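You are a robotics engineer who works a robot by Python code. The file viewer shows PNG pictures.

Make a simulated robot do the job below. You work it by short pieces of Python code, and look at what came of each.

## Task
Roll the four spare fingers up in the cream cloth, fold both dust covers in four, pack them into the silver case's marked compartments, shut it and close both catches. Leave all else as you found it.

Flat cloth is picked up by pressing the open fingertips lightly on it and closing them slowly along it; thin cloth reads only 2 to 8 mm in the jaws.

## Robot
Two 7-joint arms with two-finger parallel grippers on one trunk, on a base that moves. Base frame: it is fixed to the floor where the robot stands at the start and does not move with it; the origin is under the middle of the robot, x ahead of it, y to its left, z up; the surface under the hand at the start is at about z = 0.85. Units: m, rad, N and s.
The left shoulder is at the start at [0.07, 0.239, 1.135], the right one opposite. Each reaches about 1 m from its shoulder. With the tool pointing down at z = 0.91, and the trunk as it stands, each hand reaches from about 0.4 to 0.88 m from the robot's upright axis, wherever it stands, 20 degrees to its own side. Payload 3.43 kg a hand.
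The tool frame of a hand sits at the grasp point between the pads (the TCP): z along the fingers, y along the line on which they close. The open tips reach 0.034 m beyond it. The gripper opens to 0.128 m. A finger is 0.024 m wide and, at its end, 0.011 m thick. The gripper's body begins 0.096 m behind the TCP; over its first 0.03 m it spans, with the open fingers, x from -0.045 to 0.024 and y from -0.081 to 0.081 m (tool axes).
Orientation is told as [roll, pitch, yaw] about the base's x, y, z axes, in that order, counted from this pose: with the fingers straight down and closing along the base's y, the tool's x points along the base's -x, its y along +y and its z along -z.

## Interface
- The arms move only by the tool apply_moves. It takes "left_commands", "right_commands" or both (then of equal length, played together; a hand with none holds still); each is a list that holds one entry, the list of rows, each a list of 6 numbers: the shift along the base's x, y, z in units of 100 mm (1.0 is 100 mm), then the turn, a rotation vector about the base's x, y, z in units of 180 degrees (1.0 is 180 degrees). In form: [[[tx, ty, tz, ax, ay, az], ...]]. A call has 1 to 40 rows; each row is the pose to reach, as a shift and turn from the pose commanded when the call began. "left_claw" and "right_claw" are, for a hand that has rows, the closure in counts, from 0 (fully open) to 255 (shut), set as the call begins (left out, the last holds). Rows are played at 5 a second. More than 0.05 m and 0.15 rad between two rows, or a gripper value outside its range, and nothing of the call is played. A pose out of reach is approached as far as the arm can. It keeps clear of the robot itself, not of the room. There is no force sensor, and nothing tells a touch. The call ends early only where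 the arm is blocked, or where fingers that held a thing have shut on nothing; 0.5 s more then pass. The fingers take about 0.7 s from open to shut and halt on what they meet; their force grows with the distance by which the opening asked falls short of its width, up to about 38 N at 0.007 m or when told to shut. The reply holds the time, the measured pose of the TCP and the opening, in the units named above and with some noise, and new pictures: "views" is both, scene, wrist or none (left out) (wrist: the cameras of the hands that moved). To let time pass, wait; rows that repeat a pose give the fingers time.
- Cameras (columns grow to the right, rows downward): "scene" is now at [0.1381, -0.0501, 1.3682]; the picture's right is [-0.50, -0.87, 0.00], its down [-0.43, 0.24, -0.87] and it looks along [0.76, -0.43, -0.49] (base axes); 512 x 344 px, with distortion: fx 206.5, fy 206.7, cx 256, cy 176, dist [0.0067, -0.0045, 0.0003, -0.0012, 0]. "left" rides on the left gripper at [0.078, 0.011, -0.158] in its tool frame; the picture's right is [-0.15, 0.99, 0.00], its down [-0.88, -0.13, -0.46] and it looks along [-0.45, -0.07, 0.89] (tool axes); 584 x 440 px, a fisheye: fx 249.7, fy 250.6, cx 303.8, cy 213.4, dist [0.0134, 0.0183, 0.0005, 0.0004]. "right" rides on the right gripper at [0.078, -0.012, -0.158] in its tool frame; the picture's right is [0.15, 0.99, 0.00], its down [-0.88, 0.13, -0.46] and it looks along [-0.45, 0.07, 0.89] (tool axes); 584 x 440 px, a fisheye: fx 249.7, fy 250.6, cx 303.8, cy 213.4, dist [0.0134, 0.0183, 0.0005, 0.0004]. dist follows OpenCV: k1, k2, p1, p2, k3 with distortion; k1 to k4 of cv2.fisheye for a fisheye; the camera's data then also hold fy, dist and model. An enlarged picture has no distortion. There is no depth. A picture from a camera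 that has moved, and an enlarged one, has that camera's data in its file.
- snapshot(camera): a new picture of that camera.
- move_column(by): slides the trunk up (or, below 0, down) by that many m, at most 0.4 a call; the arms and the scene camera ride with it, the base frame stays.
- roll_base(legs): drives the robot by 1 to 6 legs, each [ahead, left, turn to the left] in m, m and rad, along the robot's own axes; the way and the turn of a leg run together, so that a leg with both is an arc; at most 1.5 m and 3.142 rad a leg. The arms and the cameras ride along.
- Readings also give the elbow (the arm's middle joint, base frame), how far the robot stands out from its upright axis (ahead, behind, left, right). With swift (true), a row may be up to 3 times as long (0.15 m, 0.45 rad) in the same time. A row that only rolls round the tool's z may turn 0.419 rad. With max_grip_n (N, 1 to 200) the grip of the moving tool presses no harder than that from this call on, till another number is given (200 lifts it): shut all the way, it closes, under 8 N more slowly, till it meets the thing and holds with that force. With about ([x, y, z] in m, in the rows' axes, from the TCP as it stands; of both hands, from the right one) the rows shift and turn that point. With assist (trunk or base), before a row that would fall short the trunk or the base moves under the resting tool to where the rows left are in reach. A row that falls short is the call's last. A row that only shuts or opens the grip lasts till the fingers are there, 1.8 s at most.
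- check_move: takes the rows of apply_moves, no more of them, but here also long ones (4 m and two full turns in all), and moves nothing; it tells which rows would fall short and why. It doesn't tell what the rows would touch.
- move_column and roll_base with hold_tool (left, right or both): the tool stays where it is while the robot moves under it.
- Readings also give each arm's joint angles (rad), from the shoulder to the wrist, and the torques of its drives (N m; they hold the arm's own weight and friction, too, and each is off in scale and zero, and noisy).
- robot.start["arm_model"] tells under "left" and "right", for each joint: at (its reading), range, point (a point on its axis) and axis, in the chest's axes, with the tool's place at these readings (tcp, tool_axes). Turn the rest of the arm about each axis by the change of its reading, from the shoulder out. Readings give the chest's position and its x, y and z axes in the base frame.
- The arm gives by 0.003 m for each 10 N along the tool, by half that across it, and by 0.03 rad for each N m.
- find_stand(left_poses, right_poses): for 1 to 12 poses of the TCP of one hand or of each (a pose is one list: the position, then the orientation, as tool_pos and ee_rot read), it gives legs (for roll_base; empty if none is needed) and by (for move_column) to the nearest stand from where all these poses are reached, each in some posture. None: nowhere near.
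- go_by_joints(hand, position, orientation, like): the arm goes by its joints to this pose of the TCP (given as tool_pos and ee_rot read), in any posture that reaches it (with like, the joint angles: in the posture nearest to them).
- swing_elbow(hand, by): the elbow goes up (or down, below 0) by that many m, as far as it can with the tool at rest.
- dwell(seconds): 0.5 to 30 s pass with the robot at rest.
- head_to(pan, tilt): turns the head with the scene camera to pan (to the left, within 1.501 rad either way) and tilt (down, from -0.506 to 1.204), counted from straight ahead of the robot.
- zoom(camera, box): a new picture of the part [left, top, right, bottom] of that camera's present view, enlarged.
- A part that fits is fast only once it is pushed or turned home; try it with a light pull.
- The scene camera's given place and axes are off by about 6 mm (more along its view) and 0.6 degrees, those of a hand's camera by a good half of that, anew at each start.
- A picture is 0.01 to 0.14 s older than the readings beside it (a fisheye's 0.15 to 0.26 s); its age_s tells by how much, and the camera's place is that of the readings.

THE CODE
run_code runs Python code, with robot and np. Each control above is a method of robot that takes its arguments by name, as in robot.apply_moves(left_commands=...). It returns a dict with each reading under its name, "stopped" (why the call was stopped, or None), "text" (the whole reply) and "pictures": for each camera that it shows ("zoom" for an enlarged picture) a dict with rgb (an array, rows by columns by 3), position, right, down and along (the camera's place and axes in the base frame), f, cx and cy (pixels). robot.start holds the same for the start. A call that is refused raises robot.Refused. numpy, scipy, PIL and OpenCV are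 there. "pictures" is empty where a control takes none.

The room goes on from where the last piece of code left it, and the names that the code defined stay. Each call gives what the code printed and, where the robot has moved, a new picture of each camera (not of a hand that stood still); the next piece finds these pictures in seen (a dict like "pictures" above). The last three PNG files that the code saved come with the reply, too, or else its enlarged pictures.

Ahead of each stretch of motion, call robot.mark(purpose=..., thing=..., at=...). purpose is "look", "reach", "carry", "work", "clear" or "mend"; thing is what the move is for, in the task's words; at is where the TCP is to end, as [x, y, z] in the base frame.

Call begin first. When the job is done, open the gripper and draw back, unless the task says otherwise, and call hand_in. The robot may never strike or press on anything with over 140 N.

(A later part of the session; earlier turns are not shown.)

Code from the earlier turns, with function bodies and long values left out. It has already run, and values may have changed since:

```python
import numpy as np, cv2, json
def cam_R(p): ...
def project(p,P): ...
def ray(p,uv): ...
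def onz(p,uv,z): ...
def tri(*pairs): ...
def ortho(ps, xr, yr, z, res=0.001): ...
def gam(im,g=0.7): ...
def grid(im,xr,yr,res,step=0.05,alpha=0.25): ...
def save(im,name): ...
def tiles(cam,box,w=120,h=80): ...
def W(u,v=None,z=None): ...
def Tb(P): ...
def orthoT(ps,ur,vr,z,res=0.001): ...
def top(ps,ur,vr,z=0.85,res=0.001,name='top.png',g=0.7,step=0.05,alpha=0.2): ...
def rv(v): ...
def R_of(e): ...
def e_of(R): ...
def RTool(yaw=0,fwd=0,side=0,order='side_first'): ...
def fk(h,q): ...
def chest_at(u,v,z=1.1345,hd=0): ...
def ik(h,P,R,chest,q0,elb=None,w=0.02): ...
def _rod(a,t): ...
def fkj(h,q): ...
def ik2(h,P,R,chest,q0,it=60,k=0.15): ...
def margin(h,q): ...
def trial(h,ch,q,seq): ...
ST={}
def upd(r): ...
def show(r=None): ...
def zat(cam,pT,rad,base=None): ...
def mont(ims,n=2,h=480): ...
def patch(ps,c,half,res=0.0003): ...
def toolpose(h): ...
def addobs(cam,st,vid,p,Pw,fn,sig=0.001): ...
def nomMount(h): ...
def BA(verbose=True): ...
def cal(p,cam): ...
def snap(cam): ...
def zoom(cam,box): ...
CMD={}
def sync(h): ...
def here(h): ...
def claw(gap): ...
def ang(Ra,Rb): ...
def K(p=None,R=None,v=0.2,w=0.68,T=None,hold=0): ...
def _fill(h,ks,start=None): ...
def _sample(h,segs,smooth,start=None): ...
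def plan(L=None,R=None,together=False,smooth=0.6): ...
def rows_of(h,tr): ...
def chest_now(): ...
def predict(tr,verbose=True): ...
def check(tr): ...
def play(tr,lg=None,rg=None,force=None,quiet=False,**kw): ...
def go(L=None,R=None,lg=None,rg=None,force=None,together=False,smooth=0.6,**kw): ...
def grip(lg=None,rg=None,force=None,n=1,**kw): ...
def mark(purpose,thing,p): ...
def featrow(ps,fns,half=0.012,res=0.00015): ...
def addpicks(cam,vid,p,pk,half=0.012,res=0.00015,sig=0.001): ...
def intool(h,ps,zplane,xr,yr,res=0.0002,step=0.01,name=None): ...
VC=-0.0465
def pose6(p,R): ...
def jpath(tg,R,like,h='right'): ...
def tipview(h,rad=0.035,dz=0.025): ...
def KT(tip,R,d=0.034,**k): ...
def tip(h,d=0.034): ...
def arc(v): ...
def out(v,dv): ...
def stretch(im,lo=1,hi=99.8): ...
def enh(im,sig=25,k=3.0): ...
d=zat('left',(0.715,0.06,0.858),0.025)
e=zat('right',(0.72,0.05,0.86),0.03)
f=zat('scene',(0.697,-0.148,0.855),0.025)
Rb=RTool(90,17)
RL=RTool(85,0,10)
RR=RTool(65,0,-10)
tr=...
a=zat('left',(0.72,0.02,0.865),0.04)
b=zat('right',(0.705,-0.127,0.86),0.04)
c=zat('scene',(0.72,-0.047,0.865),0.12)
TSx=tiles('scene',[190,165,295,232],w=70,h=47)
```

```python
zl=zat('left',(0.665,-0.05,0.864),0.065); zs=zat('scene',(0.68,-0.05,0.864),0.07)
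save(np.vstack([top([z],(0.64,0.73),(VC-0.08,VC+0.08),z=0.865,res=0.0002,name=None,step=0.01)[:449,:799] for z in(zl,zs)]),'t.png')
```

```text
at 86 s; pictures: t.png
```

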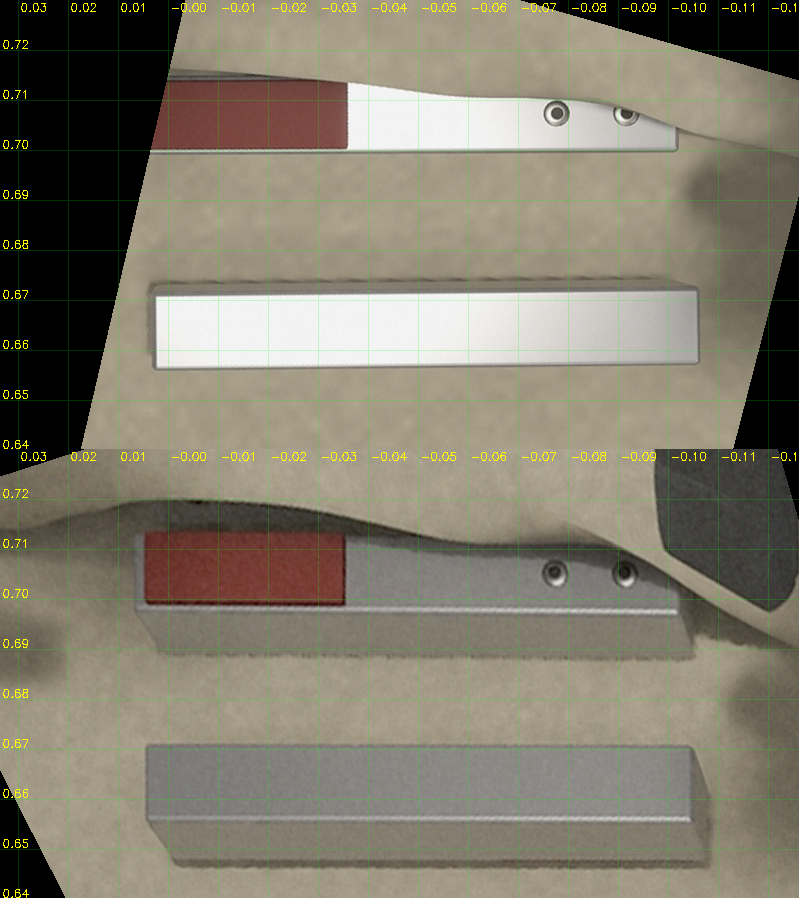

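```python
tr=plan(L=[KT((0.72,0.115,0.91),RTool(85,0,14),v=0.12)],R=[KT((0.69,-0.11,0.905),RTool(40,0,-4),v=0.1),K((0.660,-0.051,0.925),RTool(0.4),v=0.1),K((0.660,-0.051,0.891),v=0.06)]); predict(tr); print(check(tr))
mark('mend','spare finger',(0.660,-0.051,0.891))
play(tr,rg=0.128,force=15)
zz=zat('right',(0.664,-0.051,0.86),0.075); intool('right',[zz],0.865,(-0.03,0.07),(-0.08,0.08),name='g.png')
```

```text
left rows 15 model err 0.000 margin 0.42 elbow v max 0.39 zmin 1.16 q [ 1.72  1.23 -1.65  2.   -1.33  1.44 -0.9 ]
right rows 15 model err 0.000 margin 0.25 elbow v max -0.38 zmin 1.15 q [ 1.65 -0.15 -1.67  1.65  1.64 -1.45  1.78]
every row is in reach
l at [0.7202 0.1233 0.9427] err mm [ 0.2  0.1 -0.3] 0.004 gap 0.034 elb [0.45 0.39 1.17] q [ 1.79  1.24 -1.72  2.01 -1.31  1.42 -0.9 ] t 89.5
r at [ 0.6603 -0.051   0.8918] err mm [ 0.3 -0.   0.8] 0.004 gap 0.1277 elb [ 0.7  -0.39  1.15] q [ 1.61 -0.15 -1.62  1.65  1.6  -1.51  1.79] t 89.5
at 90 s; pictures: scene, right, left, g.png
```

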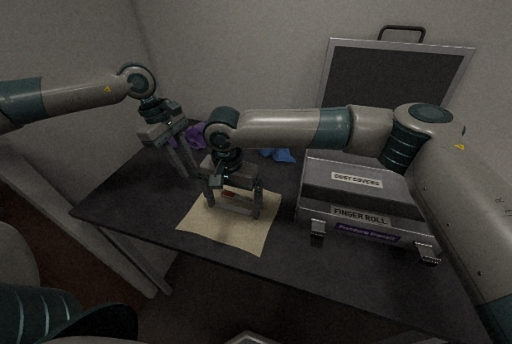

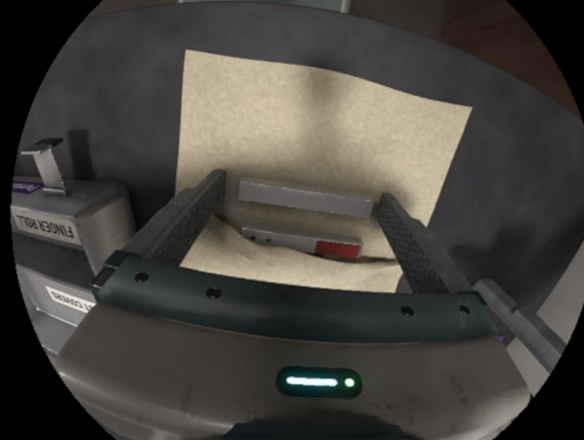

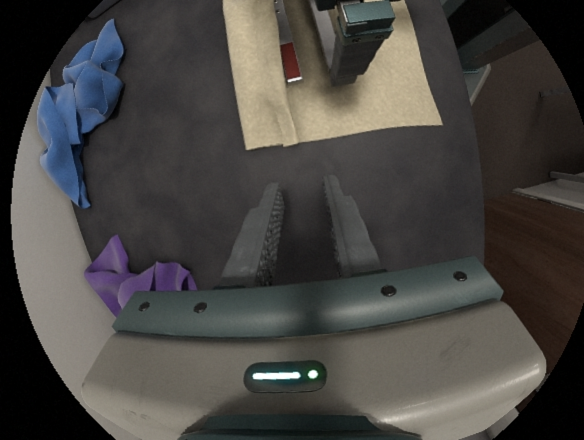

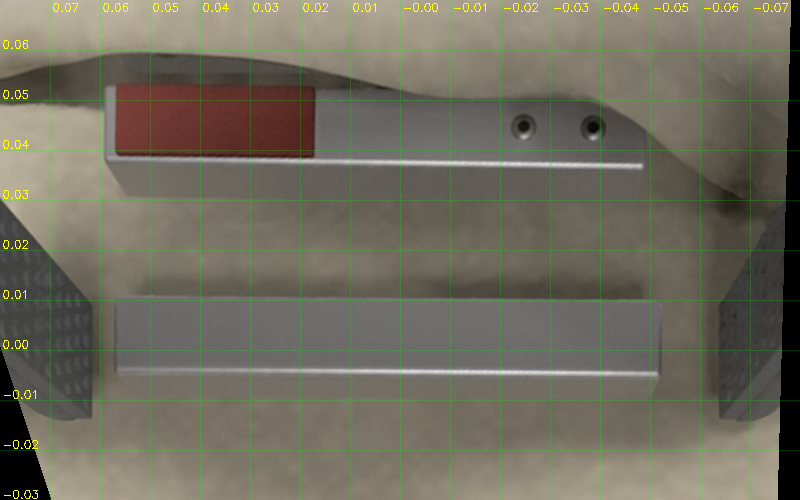

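```python
mark('mend','spare finger',(0.7035,-0.047,0.9055))
grip(rg=0,force=15)
go(R=[K((0.668,-0.049,0.9085),RTool(-0.2),v=0.06),K((0.7035,-0.047,0.9075),RTool(-0.3),v=0.05),K((0.7035,-0.047,0.9053),v=0.02)],smooth=0.4)
zz=zat('right',(0.707,VC,0.87),0.075); zs=zat('scene',(0.707,VC,0.87),0.08); zl=zat('left',(0.71,-0.0,0.87),0.04); save(gam(mont([zz['rgb'],zl['rgb'],zs['rgb']],3,480)),'g.png')
```

```text
r at [ 0.6602 -0.0511  0.8916] err mm [ 0.2 -0.1  0.6] 0.005 gap 0.1099 elb [ 0.7  -0.39  1.15] q [ 1.61 -0.15 -1.62  1.65  1.6  -1.51  1.79] t 91.0
r at [ 0.7034 -0.047   0.9063] err mm [-0.1  0.   1. ] 0.003 gap 0.1099 elb [ 0.7  -0.39  1.15] q [ 1.62 -0.15 -1.6   1.52  1.62 -1.54  1.68] t 92.9
at 93 s; pictures: scene, right, g.png
```

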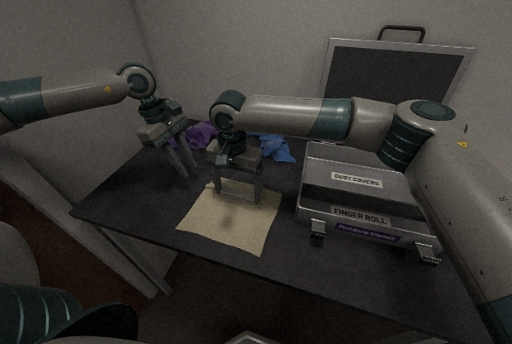

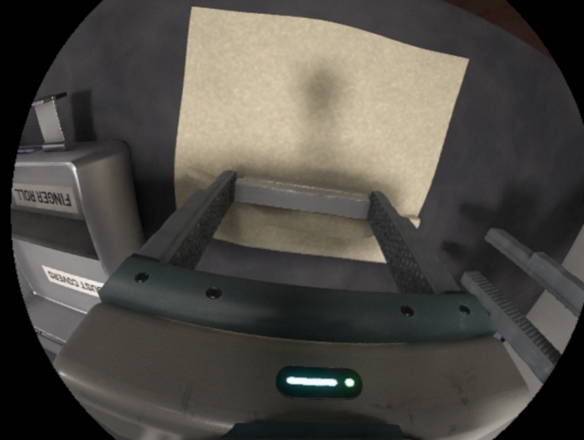

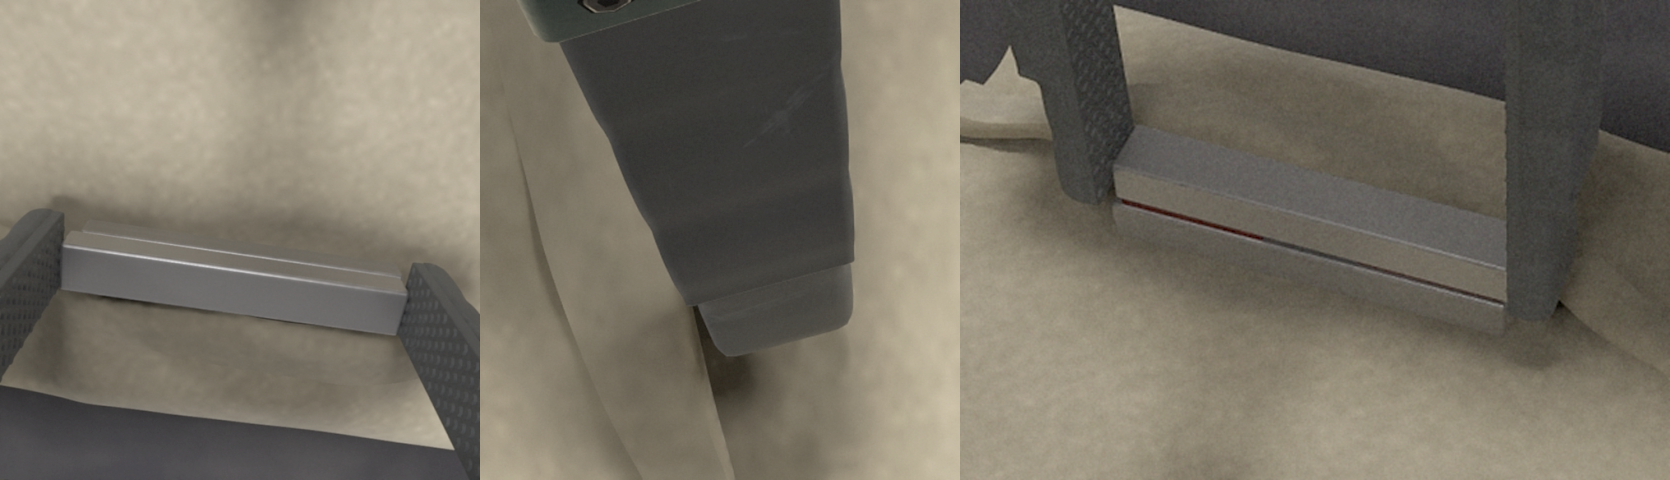

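```python
p=here('right'); mark('clear','spare finger',(p[0],p[1],0.935))
grip(rg=0.128); go(R=[K((p[0],p[1],0.935),v=0.1)],smooth=0.4)
RL=RTool(85,0,10); RR=RTool(70,0,-10)
tr=plan(L=[K(None,T=1.0),KT((0.722,0.04,0.885),RL,v=0.08)],R=[KT((0.707,-0.115,0.905),RTool(40,0,-6),v=0.1),KT((0.707,-0.13,0.885),RR,v=0.06)],together=True); predict(tr); print(check(tr))
mark('reach','cream cloth',Tb(tr['right'][-1][0]))
play(tr,rg=0.034)
a=zat('left',(0.72,0.03,0.865),0.045); b=zat('right',(0.705,-0.127,0.86),0.045); c=zat('scene',(0.72,-0.047,0.865),0.12)
save(mont([enh(a['rgb'],k=0.8),enh(b['rgb'],k=0.8),enh(c['rgb'],k=0.8)],3,520),'g2.png')
save(enh(top([a,b],(0.66,0.79),(-0.19,0.09),z=0.860,res=0.0003,name=None,step=0.02,g=1,alpha=0.1),k=1.5),'t.png')
```

```text
r at [ 0.704  -0.0472  0.9052] err mm [ 0.5 -0.2 -0.1] 0.005 gap 0.128 elb [ 0.7  -0.39  1.15] q [ 1.62 -0.15 -1.6   1.52  1.62 -1.54  1.67] t 93.4
r at [ 0.7035 -0.0465  0.9352] err mm [0.  0.5 0.2] 0.004 gap 0.128 elb [ 0.7  -0.39  1.17] q [ 1.66 -0.16 -1.57  1.51  1.66 -1.56  1.67] t 94.6
left rows 14 model err 0.000 margin 0.42 elbow v max 0.39 zmin 1.16 q [ 1.7   1.06 -1.69  2.09 -1.43  1.39 -0.64]
right rows 14 model err 0.000 margin 0.26 elbow v max -0.39 zmin 1.15 q [ 1.61  0.16 -1.57  1.84  1.59 -1.39  0.46]
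every row is in reach
l at [0.722  0.0456 0.9174] err mm [-0.  -0.3 -1.1] 0.003 gap 0.034 elb [0.51 0.35 1.17] q [ 1.77  1.07 -1.77  2.1  -1.41  1.35 -0.65] t 98.3
r at [ 0.7066 -0.1358  0.9186] err mm [-0.4  0.1  0.1] 0.003 gap 0.0558 elb [ 0.71 -0.52  1.14] q [ 1.57  0.15 -1.52  1.84  1.56 -1.44  0.47] t 98.3
at 99 s; pictures: scene, right, left, g2.png, t.png
```

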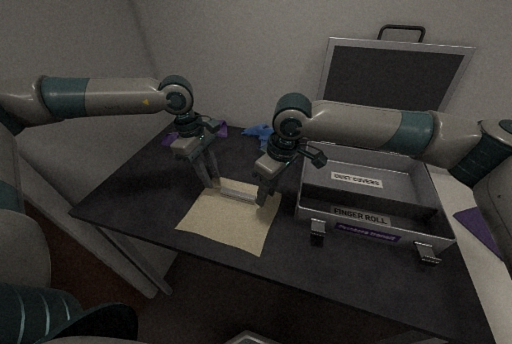

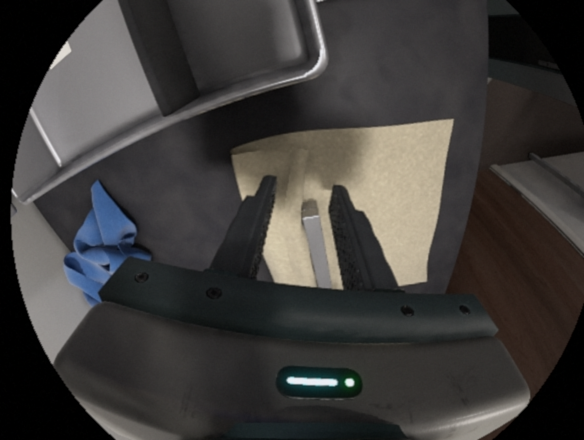

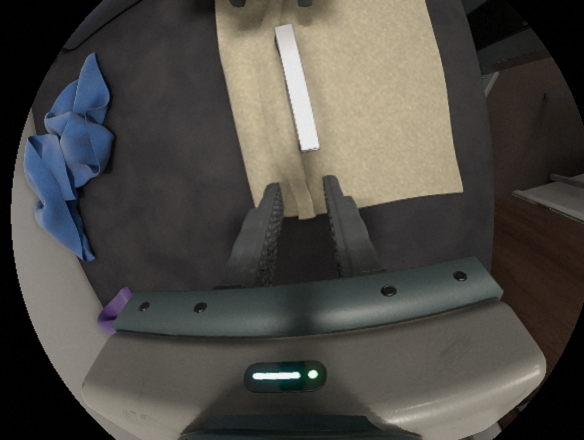

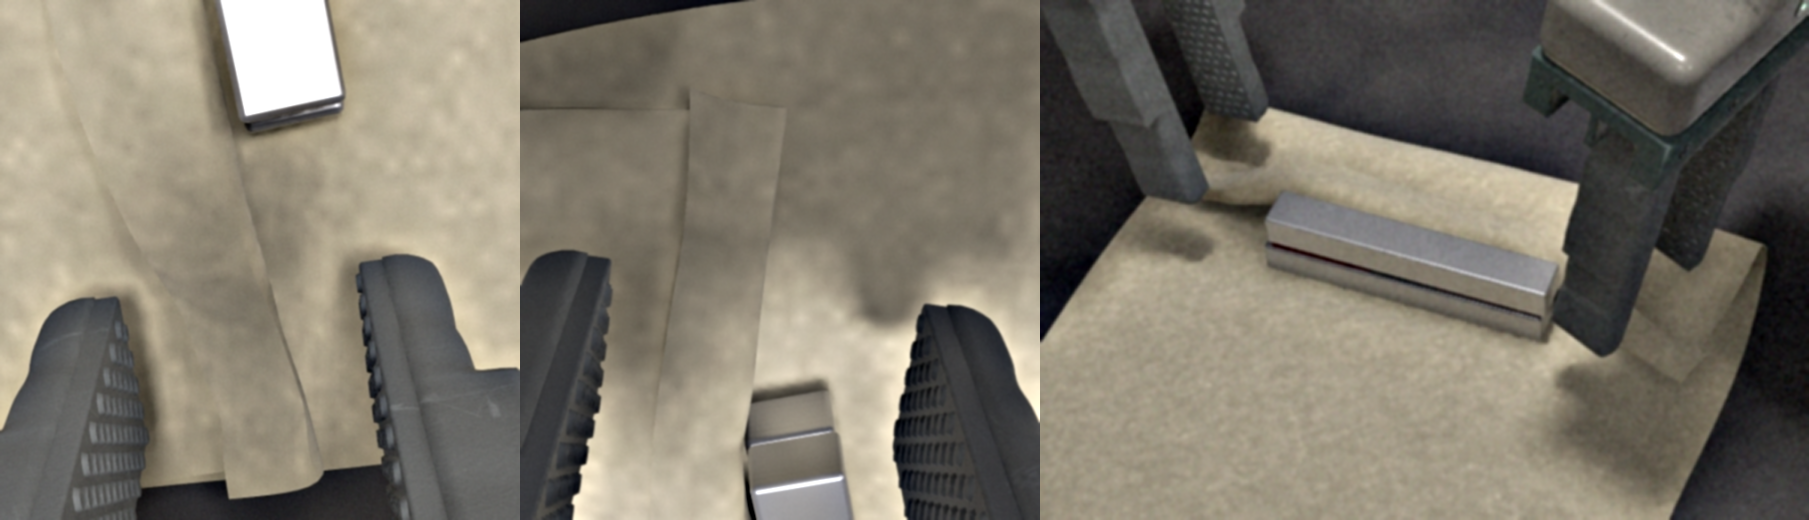

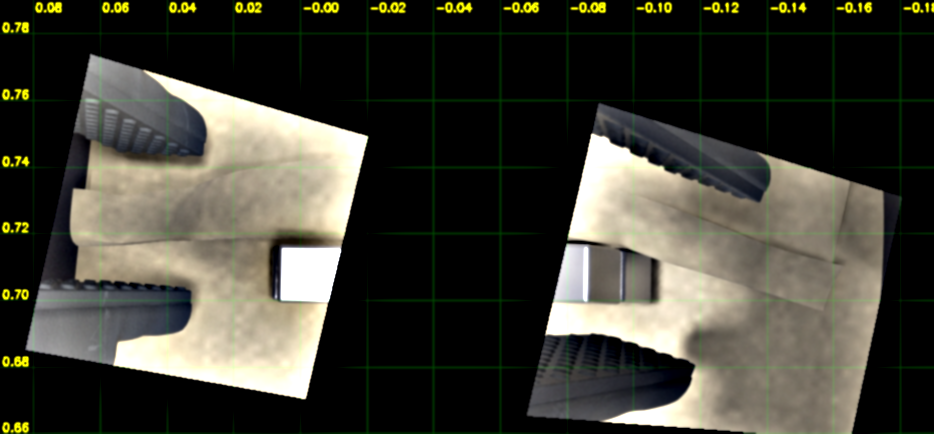

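```python
RL=RTool(88,0,10); RR=RTool(73,0,-10)
mark('reach','cream cloth',(0.711,-0.136,0.889))
go(L=[KT((0.7255,0.039,0.868),RL,v=0.05),KT((0.7255,0.039,0.8568),RL,v=0.03)],R=[KT((0.711,-0.129,0.868),RR,v=0.05),KT((0.711,-0.129,0.8558),RR,v=0.03)],together=True,lg=0.027,rg=0.027,force=200,smooth=0.4)
mark('work','cream cloth',(0.711,-0.136,0.889))
grip(lg=0,rg=0,force=15)
a=tipview('left',0.04); b=tipview('right',0.04); c=zat('scene',(0.72,-0.047,0.865),0.12)
save(mont([enh(a['rgb'],k=0.8),enh(b['rgb'],k=0.8),enh(c['rgb'],k=0.8)],3,520),'g2.png')
```

```text
l at [0.7254 0.0453 0.8899] err mm [-0.1  0.4 -0.4] 0.006 gap 0.0271 elb [0.52 0.35 1.16] q [ 1.72  1.07 -1.79  2.09 -1.46  1.31 -0.61] t 100.7
r at [ 0.7111 -0.1354  0.8894] err mm [ 0.1 -0.5  0.1] 0.005 gap 0.0271 elb [ 0.71 -0.52  1.12] q [ 1.53  0.15 -1.55  1.83  1.52 -1.42  0.4 ] t 100.7
l at [0.7258 0.0454 0.8897] err mm [ 0.3  0.5 -0.6] 0.003 gap 0.002 elb [0.52 0.35 1.16] q [ 1.72  1.06 -1.79  2.09 -1.46  1.31 -0.61] t 102.3
r at [ 0.7109 -0.1348  0.8896] err mm [-0.1  0.1  0.3] 0.006 gap 0.0017 elb [ 0.71 -0.51  1.12] q [ 1.53  0.14 -1.56  1.83  1.52 -1.42  0.4 ] t 102.3
at 102 s; pictures: scene, right, left, g2.png
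```

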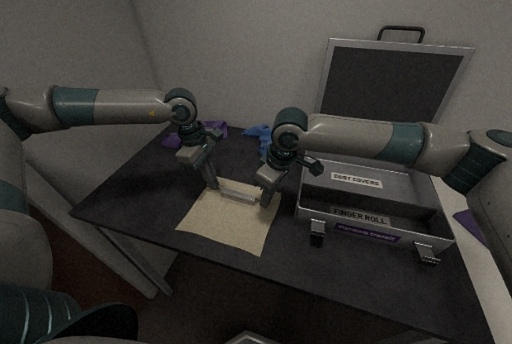

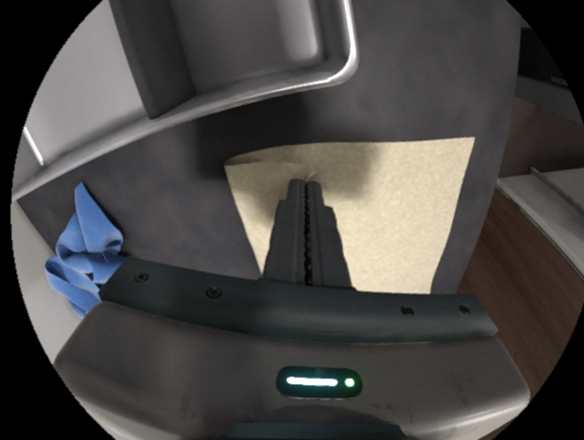

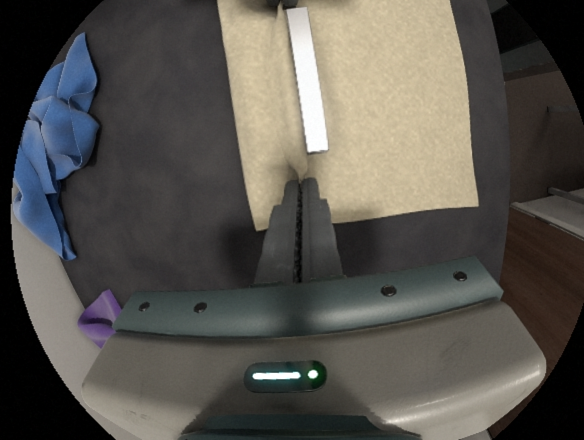

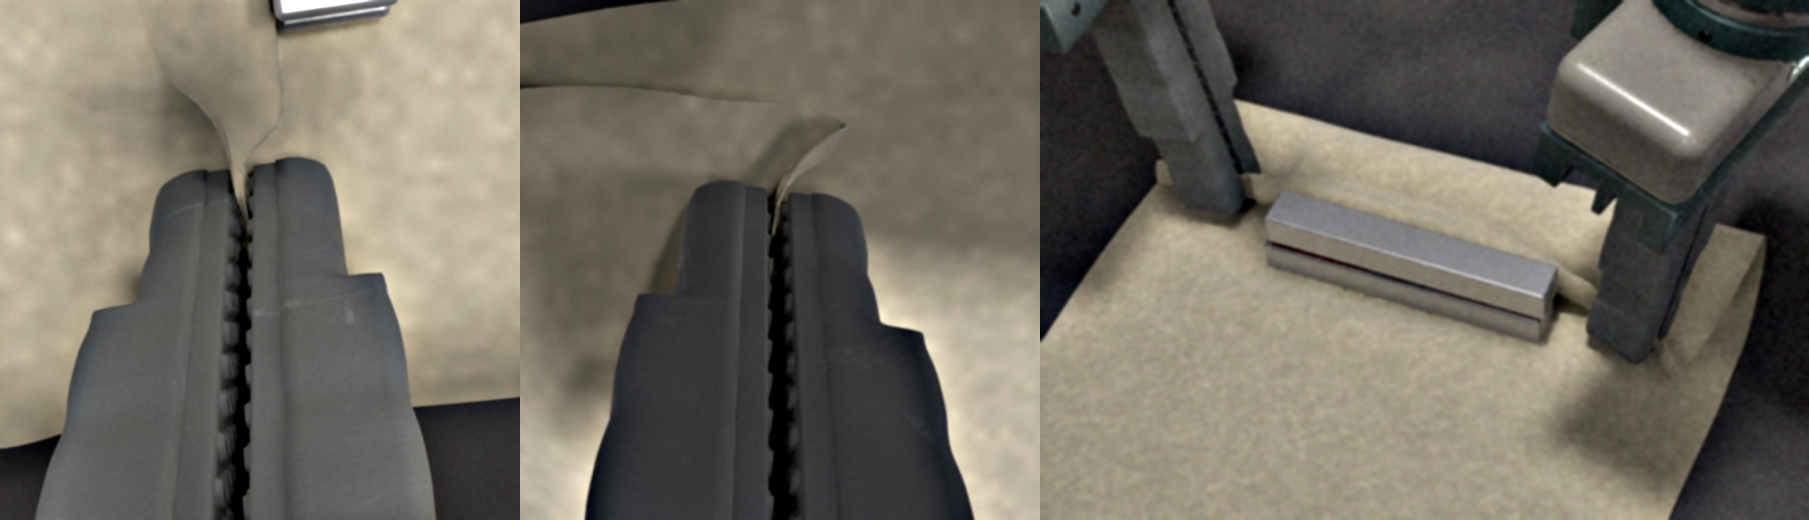

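```python
tr=plan(L=[KT((0.728,0.042,0.893),RTool(90,-3,10),v=0.05),KT((0.705,0.043,0.894),RTool(90,-16,10),v=0.04),KT((0.692,0.043,0.880),RTool(90,-25,10),v=0.03)],
        R=[KT((0.724,-0.133,0.893),RTool(85,-3,-10),v=0.05),KT((0.703,-0.134,0.894),RTool(90,-18,-10),v=0.04),KT((0.691,-0.134,0.880),RTool(90,-30,-10),v=0.03)],together=True); predict(tr); print(check(tr))
mark('work','cream cloth',Tb(tr['right'][-1][0]))
play(tr)
a=zat('left',(0.71,-0.02,0.87),0.07); b=tipview('right',0.05); c=zat('scene',(0.72,-0.047,0.865),0.12)
save(mont([enh(a['rgb'],k=0.8),enh(b['rgb'],k=0.8),enh(c['rgb'],k=0.8)],3,520),'g2.png')
```

```text
left rows 15 model err 0.015 margin 0.03 elbow v max 0.40 zmin 1.14 q [ 1.63  1.27 -1.69  2.48 -1.98  1.22 -0.29]
right rows 15 model err 0.000 margin 0.30 elbow v max -0.47 zmin 1.12 q [ 1.69  0.06 -1.75  2.22  1.03 -1.51  0.61]
every row is in reach
l at [0.6792 0.0484 0.91  ] err mm [ 1.3 -0.5 -0.3] 0.007 gap 0.002 elb [0.44 0.39 1.15] q [ 1.72  1.28 -1.79  2.52 -1.97  1.19 -0.29] t 105.8
r at [ 0.6741 -0.1399  0.909 ] err mm [-0.2  0.   0. ] 0.004 gap 0.0017 elb [ 0.71 -0.48  1.17] q [ 1.66  0.06 -1.71  2.22  1.02 -1.56  0.59] t 105.8
at 106 s; pictures: scene, right, left, g2.png
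```

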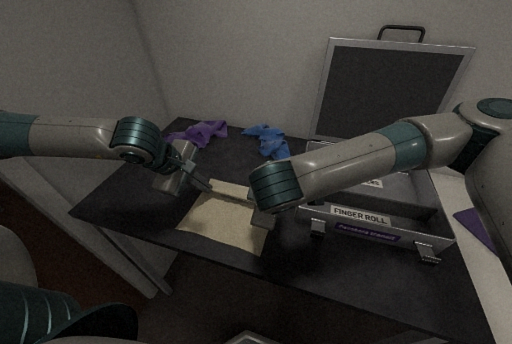

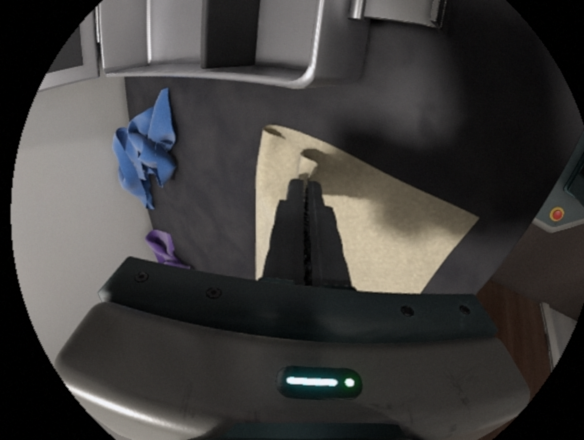

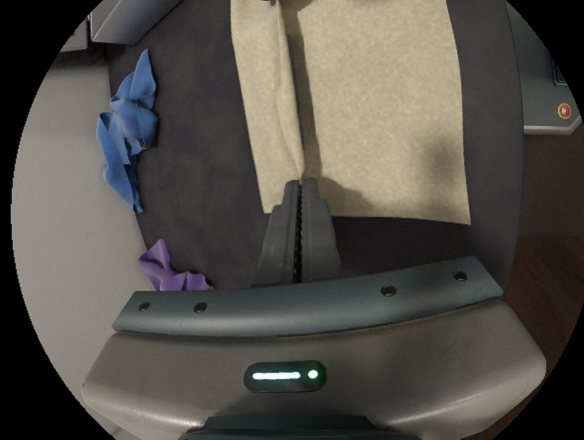

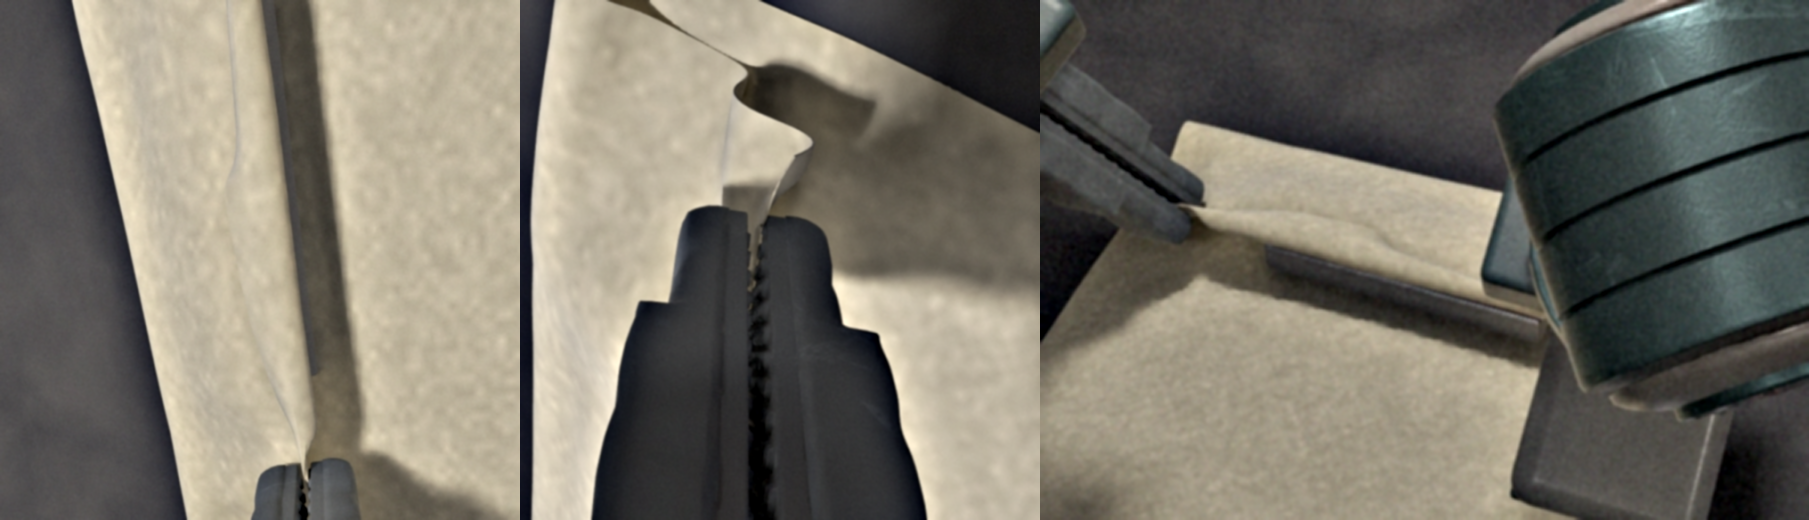

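```python
TLx=[zat('left',(0.715,v_,0.87),0.05) for v_ in(0.03,-0.03,-0.09)]
save(mont([enh(top(TLx,(0.66,0.78),(-0.15,0.07),z=0.878,res=0.0003,name=None,step=0.02,g=1,alpha=0.1),k=1),enh(top([zat('scene',(0.715,-0.02,0.87),0.09)],(0.66,0.78),(-0.15,0.07),z=0.878,res=0.0003,name=None,step=0.02,g=1,alpha=0.1),k=1)],2,400),'t.png')
print(Tb(TLx[0]['position']))
```

```text
[ 0.5971 -0.0019  1.0572]
at 106 s; pictures: t.png
```

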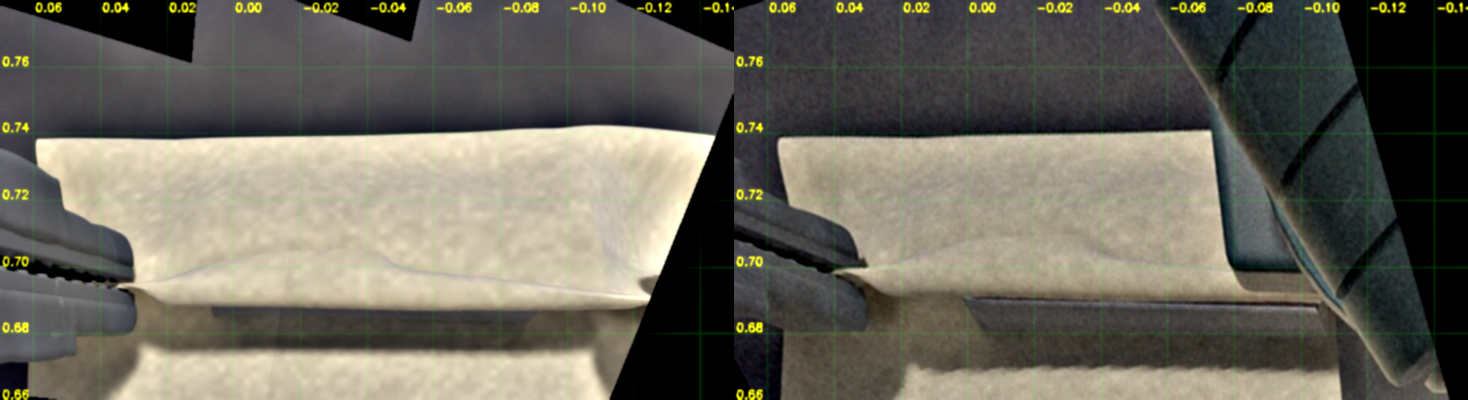

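```python
tr=plan(L=[KT((0.6915,0.046,0.880),RTool(90,-25,10),v=0.02),KT((0.693,0.046,0.870),RTool(90,-25,10),v=0.02)],
        R=[KT((0.689,-0.1365,0.880),RTool(90,-34,-10),v=0.02),KT((0.688,-0.1365,0.870),RTool(90,-40,-10),v=0.02)],together=True,smooth=0.4); predict(tr); print(check(tr))
mark('work','cream cloth',Tb(tr['right'][-1][0]))
play(tr)
a=zat('left',(0.70,-0.02,0.87),0.07); b=tipview('right',0.05); c=zat('scene',(0.70,-0.02,0.865),0.08)
save(mont([enh(a['rgb'],k=0.8),enh(b['rgb'],k=0.8),enh(c['rgb'],k=0.8)],3,520),'g2.png')
```

```text
left rows 7 model err 0.014 margin 0.03 elbow v max 0.40 zmin 1.14 q [ 1.64  1.28 -1.74  2.48 -2.01  1.2  -0.29]
right rows 7 model err 0.000 margin 0.22 elbow v max -0.44 zmin 1.17 q [ 1.68 -0.01 -1.85  2.29  0.83 -1.64  0.74]
every row is in reach
l at [0.6786 0.0509 0.9003] err mm [-0.3 -1.  -0. ] 0.009 gap 0.002 elb [0.44 0.4  1.14] q [ 1.7   1.29 -1.8   2.51 -2.    1.18 -0.3 ] t 107.7
r at [ 0.6665 -0.1409  0.8968] err mm [0.1 1.5 1.2] 0.009 gap 0.0017 elb [ 0.71 -0.45  1.16] q [ 1.65 -0.01 -1.82  2.3   0.83 -1.68  0.71] t 107.7
at 108 s; pictures: scene, right, left, g2.png
```

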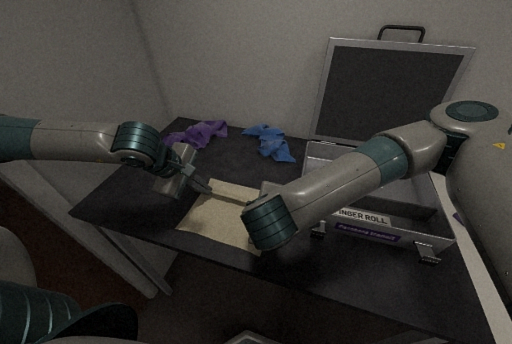

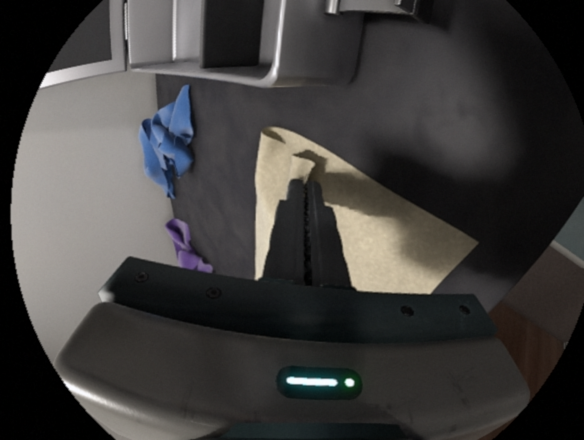

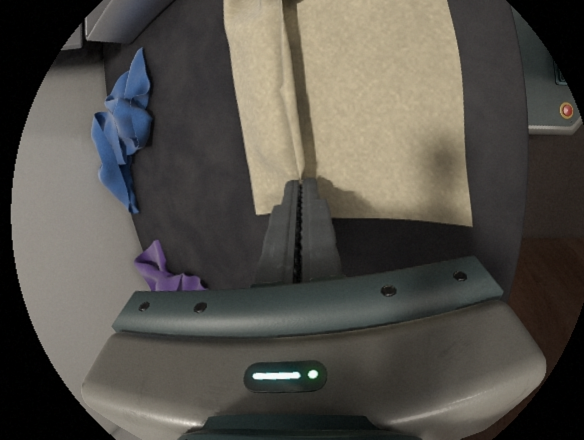

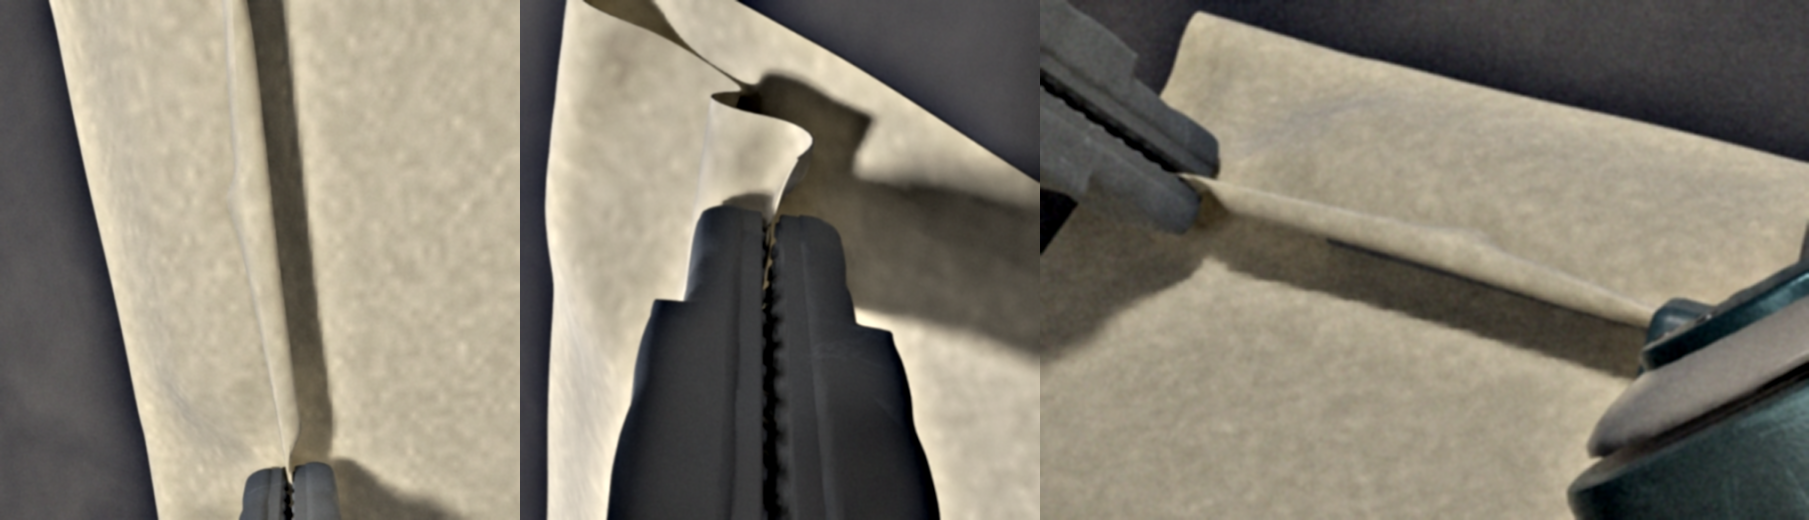

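```python
tr=plan(L=[KT((0.6925,0.046,0.870),RTool(90,-25,10),T=0.3),KT((0.668,0.046,0.868),RTool(90,-13,8),v=0.04),KT((0.655,0.05,0.90),RTool(75,0,4),v=0.08)],
        R=[KT((0.688,-0.1365,0.870),RTool(90,-40,-10),T=0.3),KT((0.664,-0.1365,0.868),RTool(90,-28,-8),v=0.04),KT((0.65,-0.138,0.90),RTool(85,-8,-4),v=0.08)],together=True,smooth=0.4); predict(tr); print(check(tr))
mark('clear','cream cloth',Tb(tr['right'][-1][0]))
play(tr,lg=0.008,rg=0.008,force=200)
mark('reach','cream cloth',Tb(tr['right'][-1][0]))
r=upd(robot.move_column(by=0.12,hold_tool='both')); show(); print(ST['chest position'])
for h in('left','right'): print(h,Tb(toolpose(h)[0]-CMD[h][0]),ang(toolpose(h)[1],CMD[h][1]))
a=zat('left',(0.70,-0.02,0.87),0.07); b=zat('right',(0.70,-0.14,0.86),0.05); c=zat('scene',(0.70,-0.047,0.865),0.12)
save(mont([enh(a['rgb'],k=0.8),enh(b['rgb'],k=0.8),enh(c['rgb'],k=0.8)],3,520),'g2.png')
TLx=[zat('left',(u_,v_,0.86),0.05) for u_ in(0.58,0.65,0.72) for v_ in(0.04,-0.03,-0.1)]; TRx=[zat('right',(u_,-0.15,0.86),0.05) for u_ in(0.58,0.65,0.72)]
save(mont([top(TLx,(0.53,0.78),(-0.19,0.1),z=0.852,res=0.0005,name=None,step=0.02),top(TRx,(0.53,0.78),(-0.19,0.1),z=0.852,res=0.0005,name=None,step=0.02)],2,500),'t.png')
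```

```text
left rows 9 model err 0.011 margin 0.03 elbow v max 0.40 zmin 1.14 q [ 1.78  1.11 -1.71  2.3  -1.44  1.49 -0.65]
right rows 9 model err 0.000 margin 0.22 elbow v max -0.45 zmin 1.16 q [ 1.7   0.07 -1.59  2.04  1.52 -1.49  0.48]
every row is in reach
l at [0.6546 0.0529 0.9332] err mm [-0.4  0.5 -0.7] 0.003 gap 0.0079 elb [0.49 0.37 1.18] q [ 1.84  1.12 -1.78  2.32 -1.44  1.45 -0.65] t 109.9
r at [ 0.6453 -0.1404  0.9342] err mm [0.  0.  0.6] 0.004 gap 0.0076 elb [ 0.71 -0.48  1.17] q [ 1.65  0.06 -1.54  2.04  1.49 -1.56  0.49] t 109.9
l tcp [0.6546 0.0526 0.9331] gap 0.0079 q [ 1.62  1.1  -1.91  2.29 -1.73  1.27 -0.62] elb [0.507 0.361 1.256]
r tcp [ 0.6451 -0.1405  0.9333] gap 0.0076 q [ 1.47  0.06 -1.72  2.02  1.25 -1.47  0.5 ] elb [ 0.709 -0.479  1.206]
t 112.3 stopped None
[0.1697, -0.2785, 1.2553]
left [-0.0004  0.0002 -0.0008] 0.004785256507143622
right [-0.0002 -0.0001 -0.0003] 0.002653109081290687
at 112 s; pictures: scene, right, left, g2.png, t.png
```

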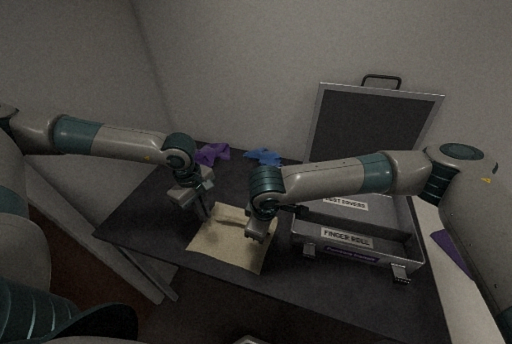

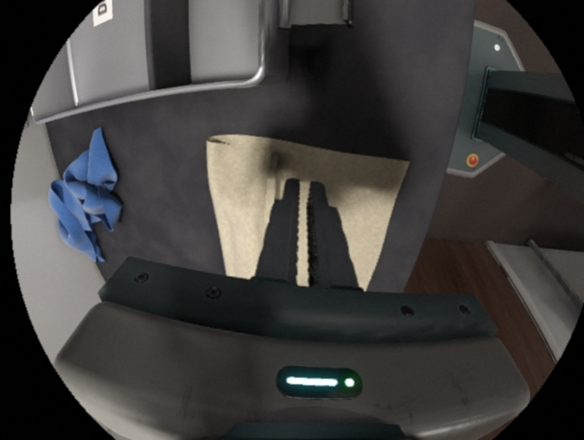

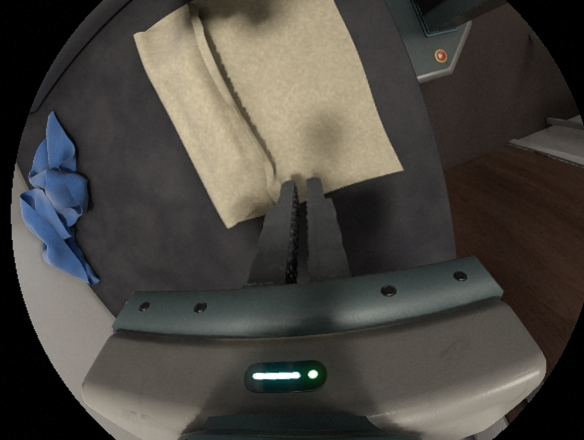

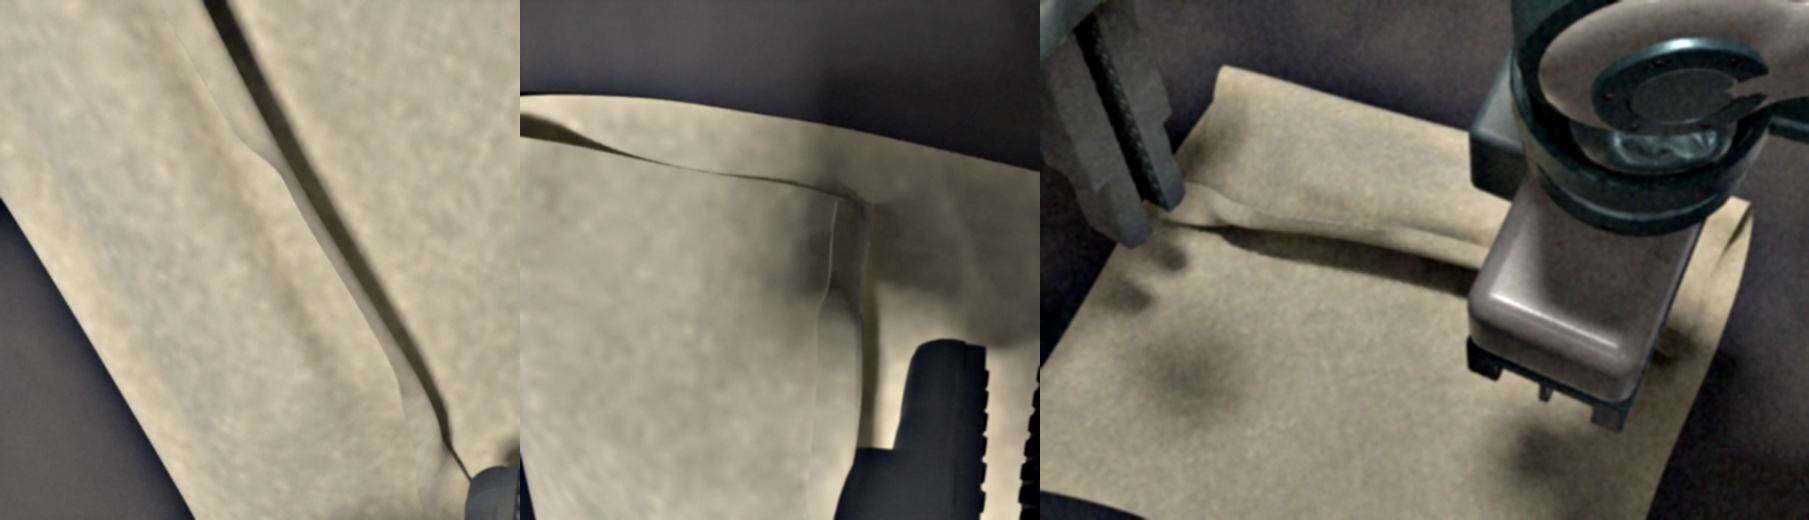

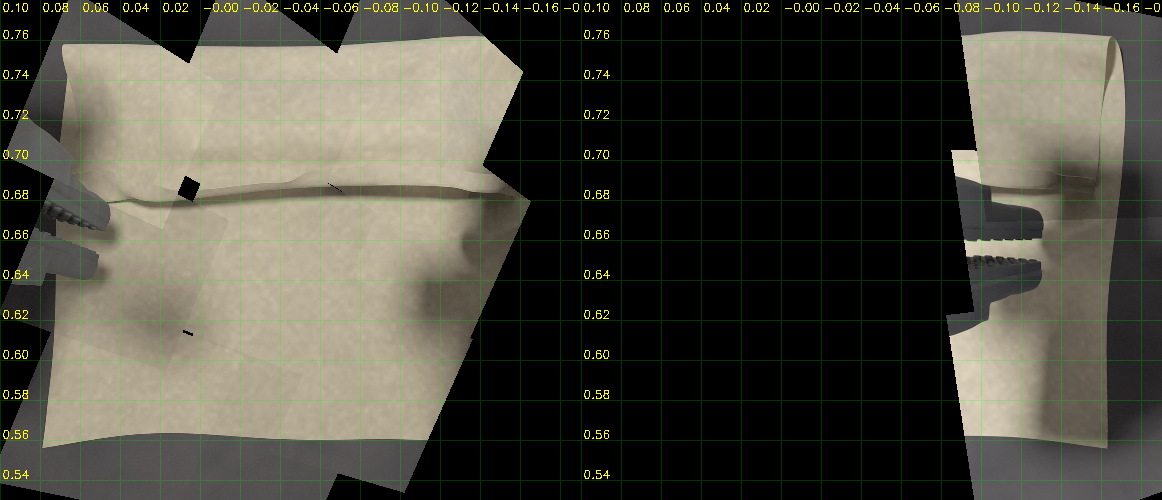

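```python
VL=0.052; VR=-0.138; UE=0.5695
tr=plan(L=[K((UE,VL,0.905),RTool(90),v=0.12),K((UE,VL,0.889),v=0.05),K((UE,VL,0.8835),v=0.02)],R=[K((UE,VR,0.905),RTool(90),v=0.12),K((UE,VR,0.889),v=0.05),K((UE,VR,0.8845),v=0.02)],together=True,smooth=0.4); predict(tr); print(check(tr))
```

```text
left rows 9 model err 0.007 margin 0.03 elbow v max 0.37 zmin 1.21 q [ 1.4   1.12 -1.89  2.48 -2.01  1.35 -0.14]
right rows 9 model err 0.000 margin 0.39 elbow v max -0.44 zmin 1.17 q [ 1.39 -0.01 -1.8   2.03  1.3  -1.45  0.5 ]
every row is in reach
at 112 s; pictures: scene
```

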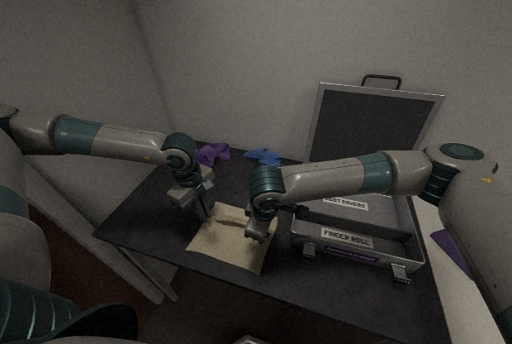

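```python
RL=RTool(90,0,2); RR=RTool(90)
tr=plan(L=[KT((UE,VL,0.875),RL,v=0.12),KT((UE,VL,0.856),RL,v=0.05),KT((UE,VL,0.8497),RL,v=0.02)],R=[KT((UE,VR,0.875),RR,v=0.12),KT((UE,VR,0.856),RR,v=0.05),KT((UE,VR,0.8503),RR,v=0.02)],together=True,smooth=0.4)
mark('reach','cream cloth',Tb(tr['right'][-1][0]))
play(tr,lg=0.023,rg=0.023,force=200)
save(mont([enh(tipview('left',0.03)['rgb'],k=0.5),enh(tipview('right',0.03)['rgb'],k=0.5)],2,520),'g2.png')
```

```text
l at [0.5696 0.0528 0.8851] err mm [ 0.1 -0.4  1.4] 0.005 gap 0.0231 elb [0.48 0.37 1.22] q [ 1.45  1.15 -1.95  2.49 -2.    1.29 -0.16] t 114.5
r at [ 0.5691 -0.1385  0.8859] err mm [-0.4 -0.5  1.6] 0.002 gap 0.0234 elb [ 0.7  -0.45  1.16] q [ 1.37 -0.01 -1.78  2.03  1.29 -1.48  0.51] t 114.5
at 115 s; pictures: scene, right, left, g2.png
```

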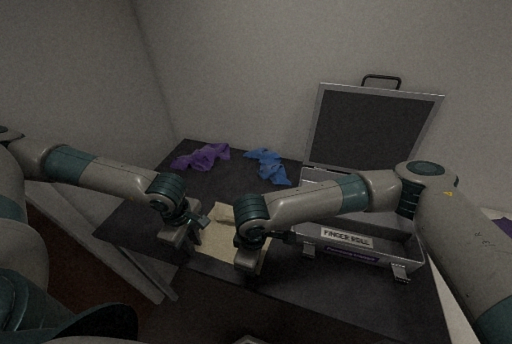

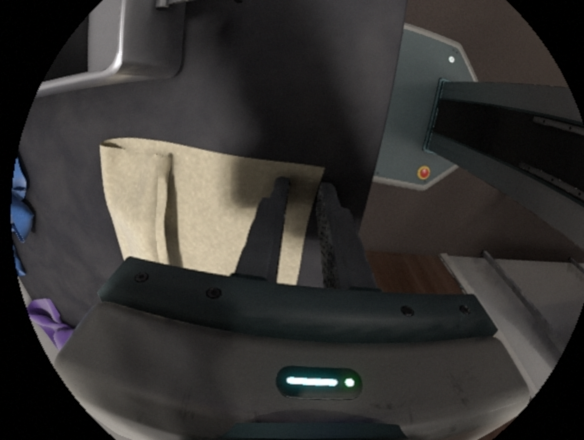

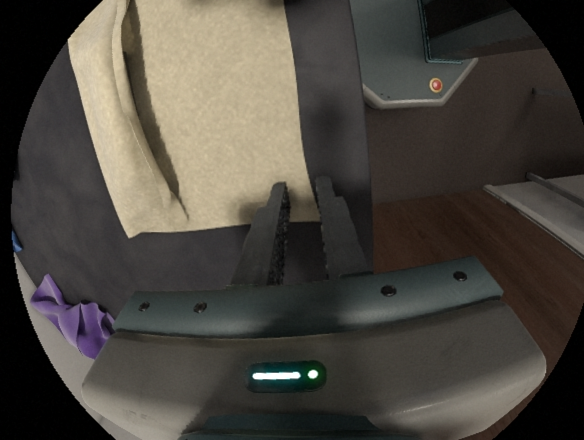

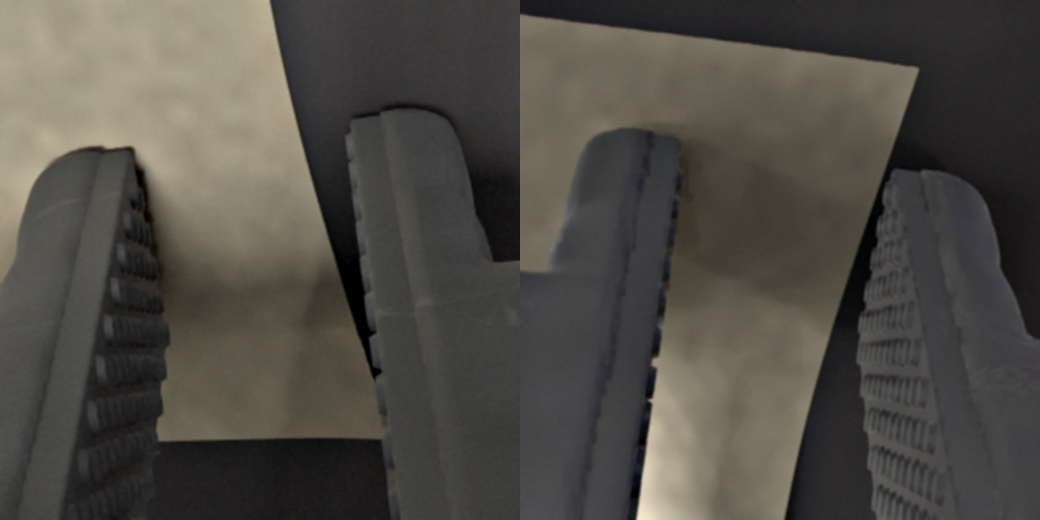

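```python
tr=plan(L=[KT((UE+0.0105,VL,0.8500),RL,T=0.8)],R=[KT((UE+0.0105,VR,0.8505),RR,T=0.8)],smooth=0.4)
mark('work','cream cloth',Tb(tr['right'][-1][0]))
play(tr,lg=0,rg=0,force=15)
save(mont([enh(tipview('left',0.03)['rgb'],k=0.5),enh(tipview('right',0.03)['rgb'],k=0.5)],2,520),'g2.png')
```

```text
l at [0.5792 0.0532 0.8851] err mm [-0.8  0.1  1.1] 0.005 gap 0.002 elb [0.49 0.37 1.22] q [ 1.49  1.14 -1.98  2.47 -1.98  1.27 -0.18] t 117.1
r at [ 0.5788 -0.1378  0.8859] err mm [-1.2  0.2  1.4] 0.000 gap 0.0017 elb [ 0.7  -0.45  1.16] q [ 1.38 -0.01 -1.78  2.01  1.3  -1.48  0.48] t 117.1
at 117 s; pictures: scene, right, left, g2.png
```

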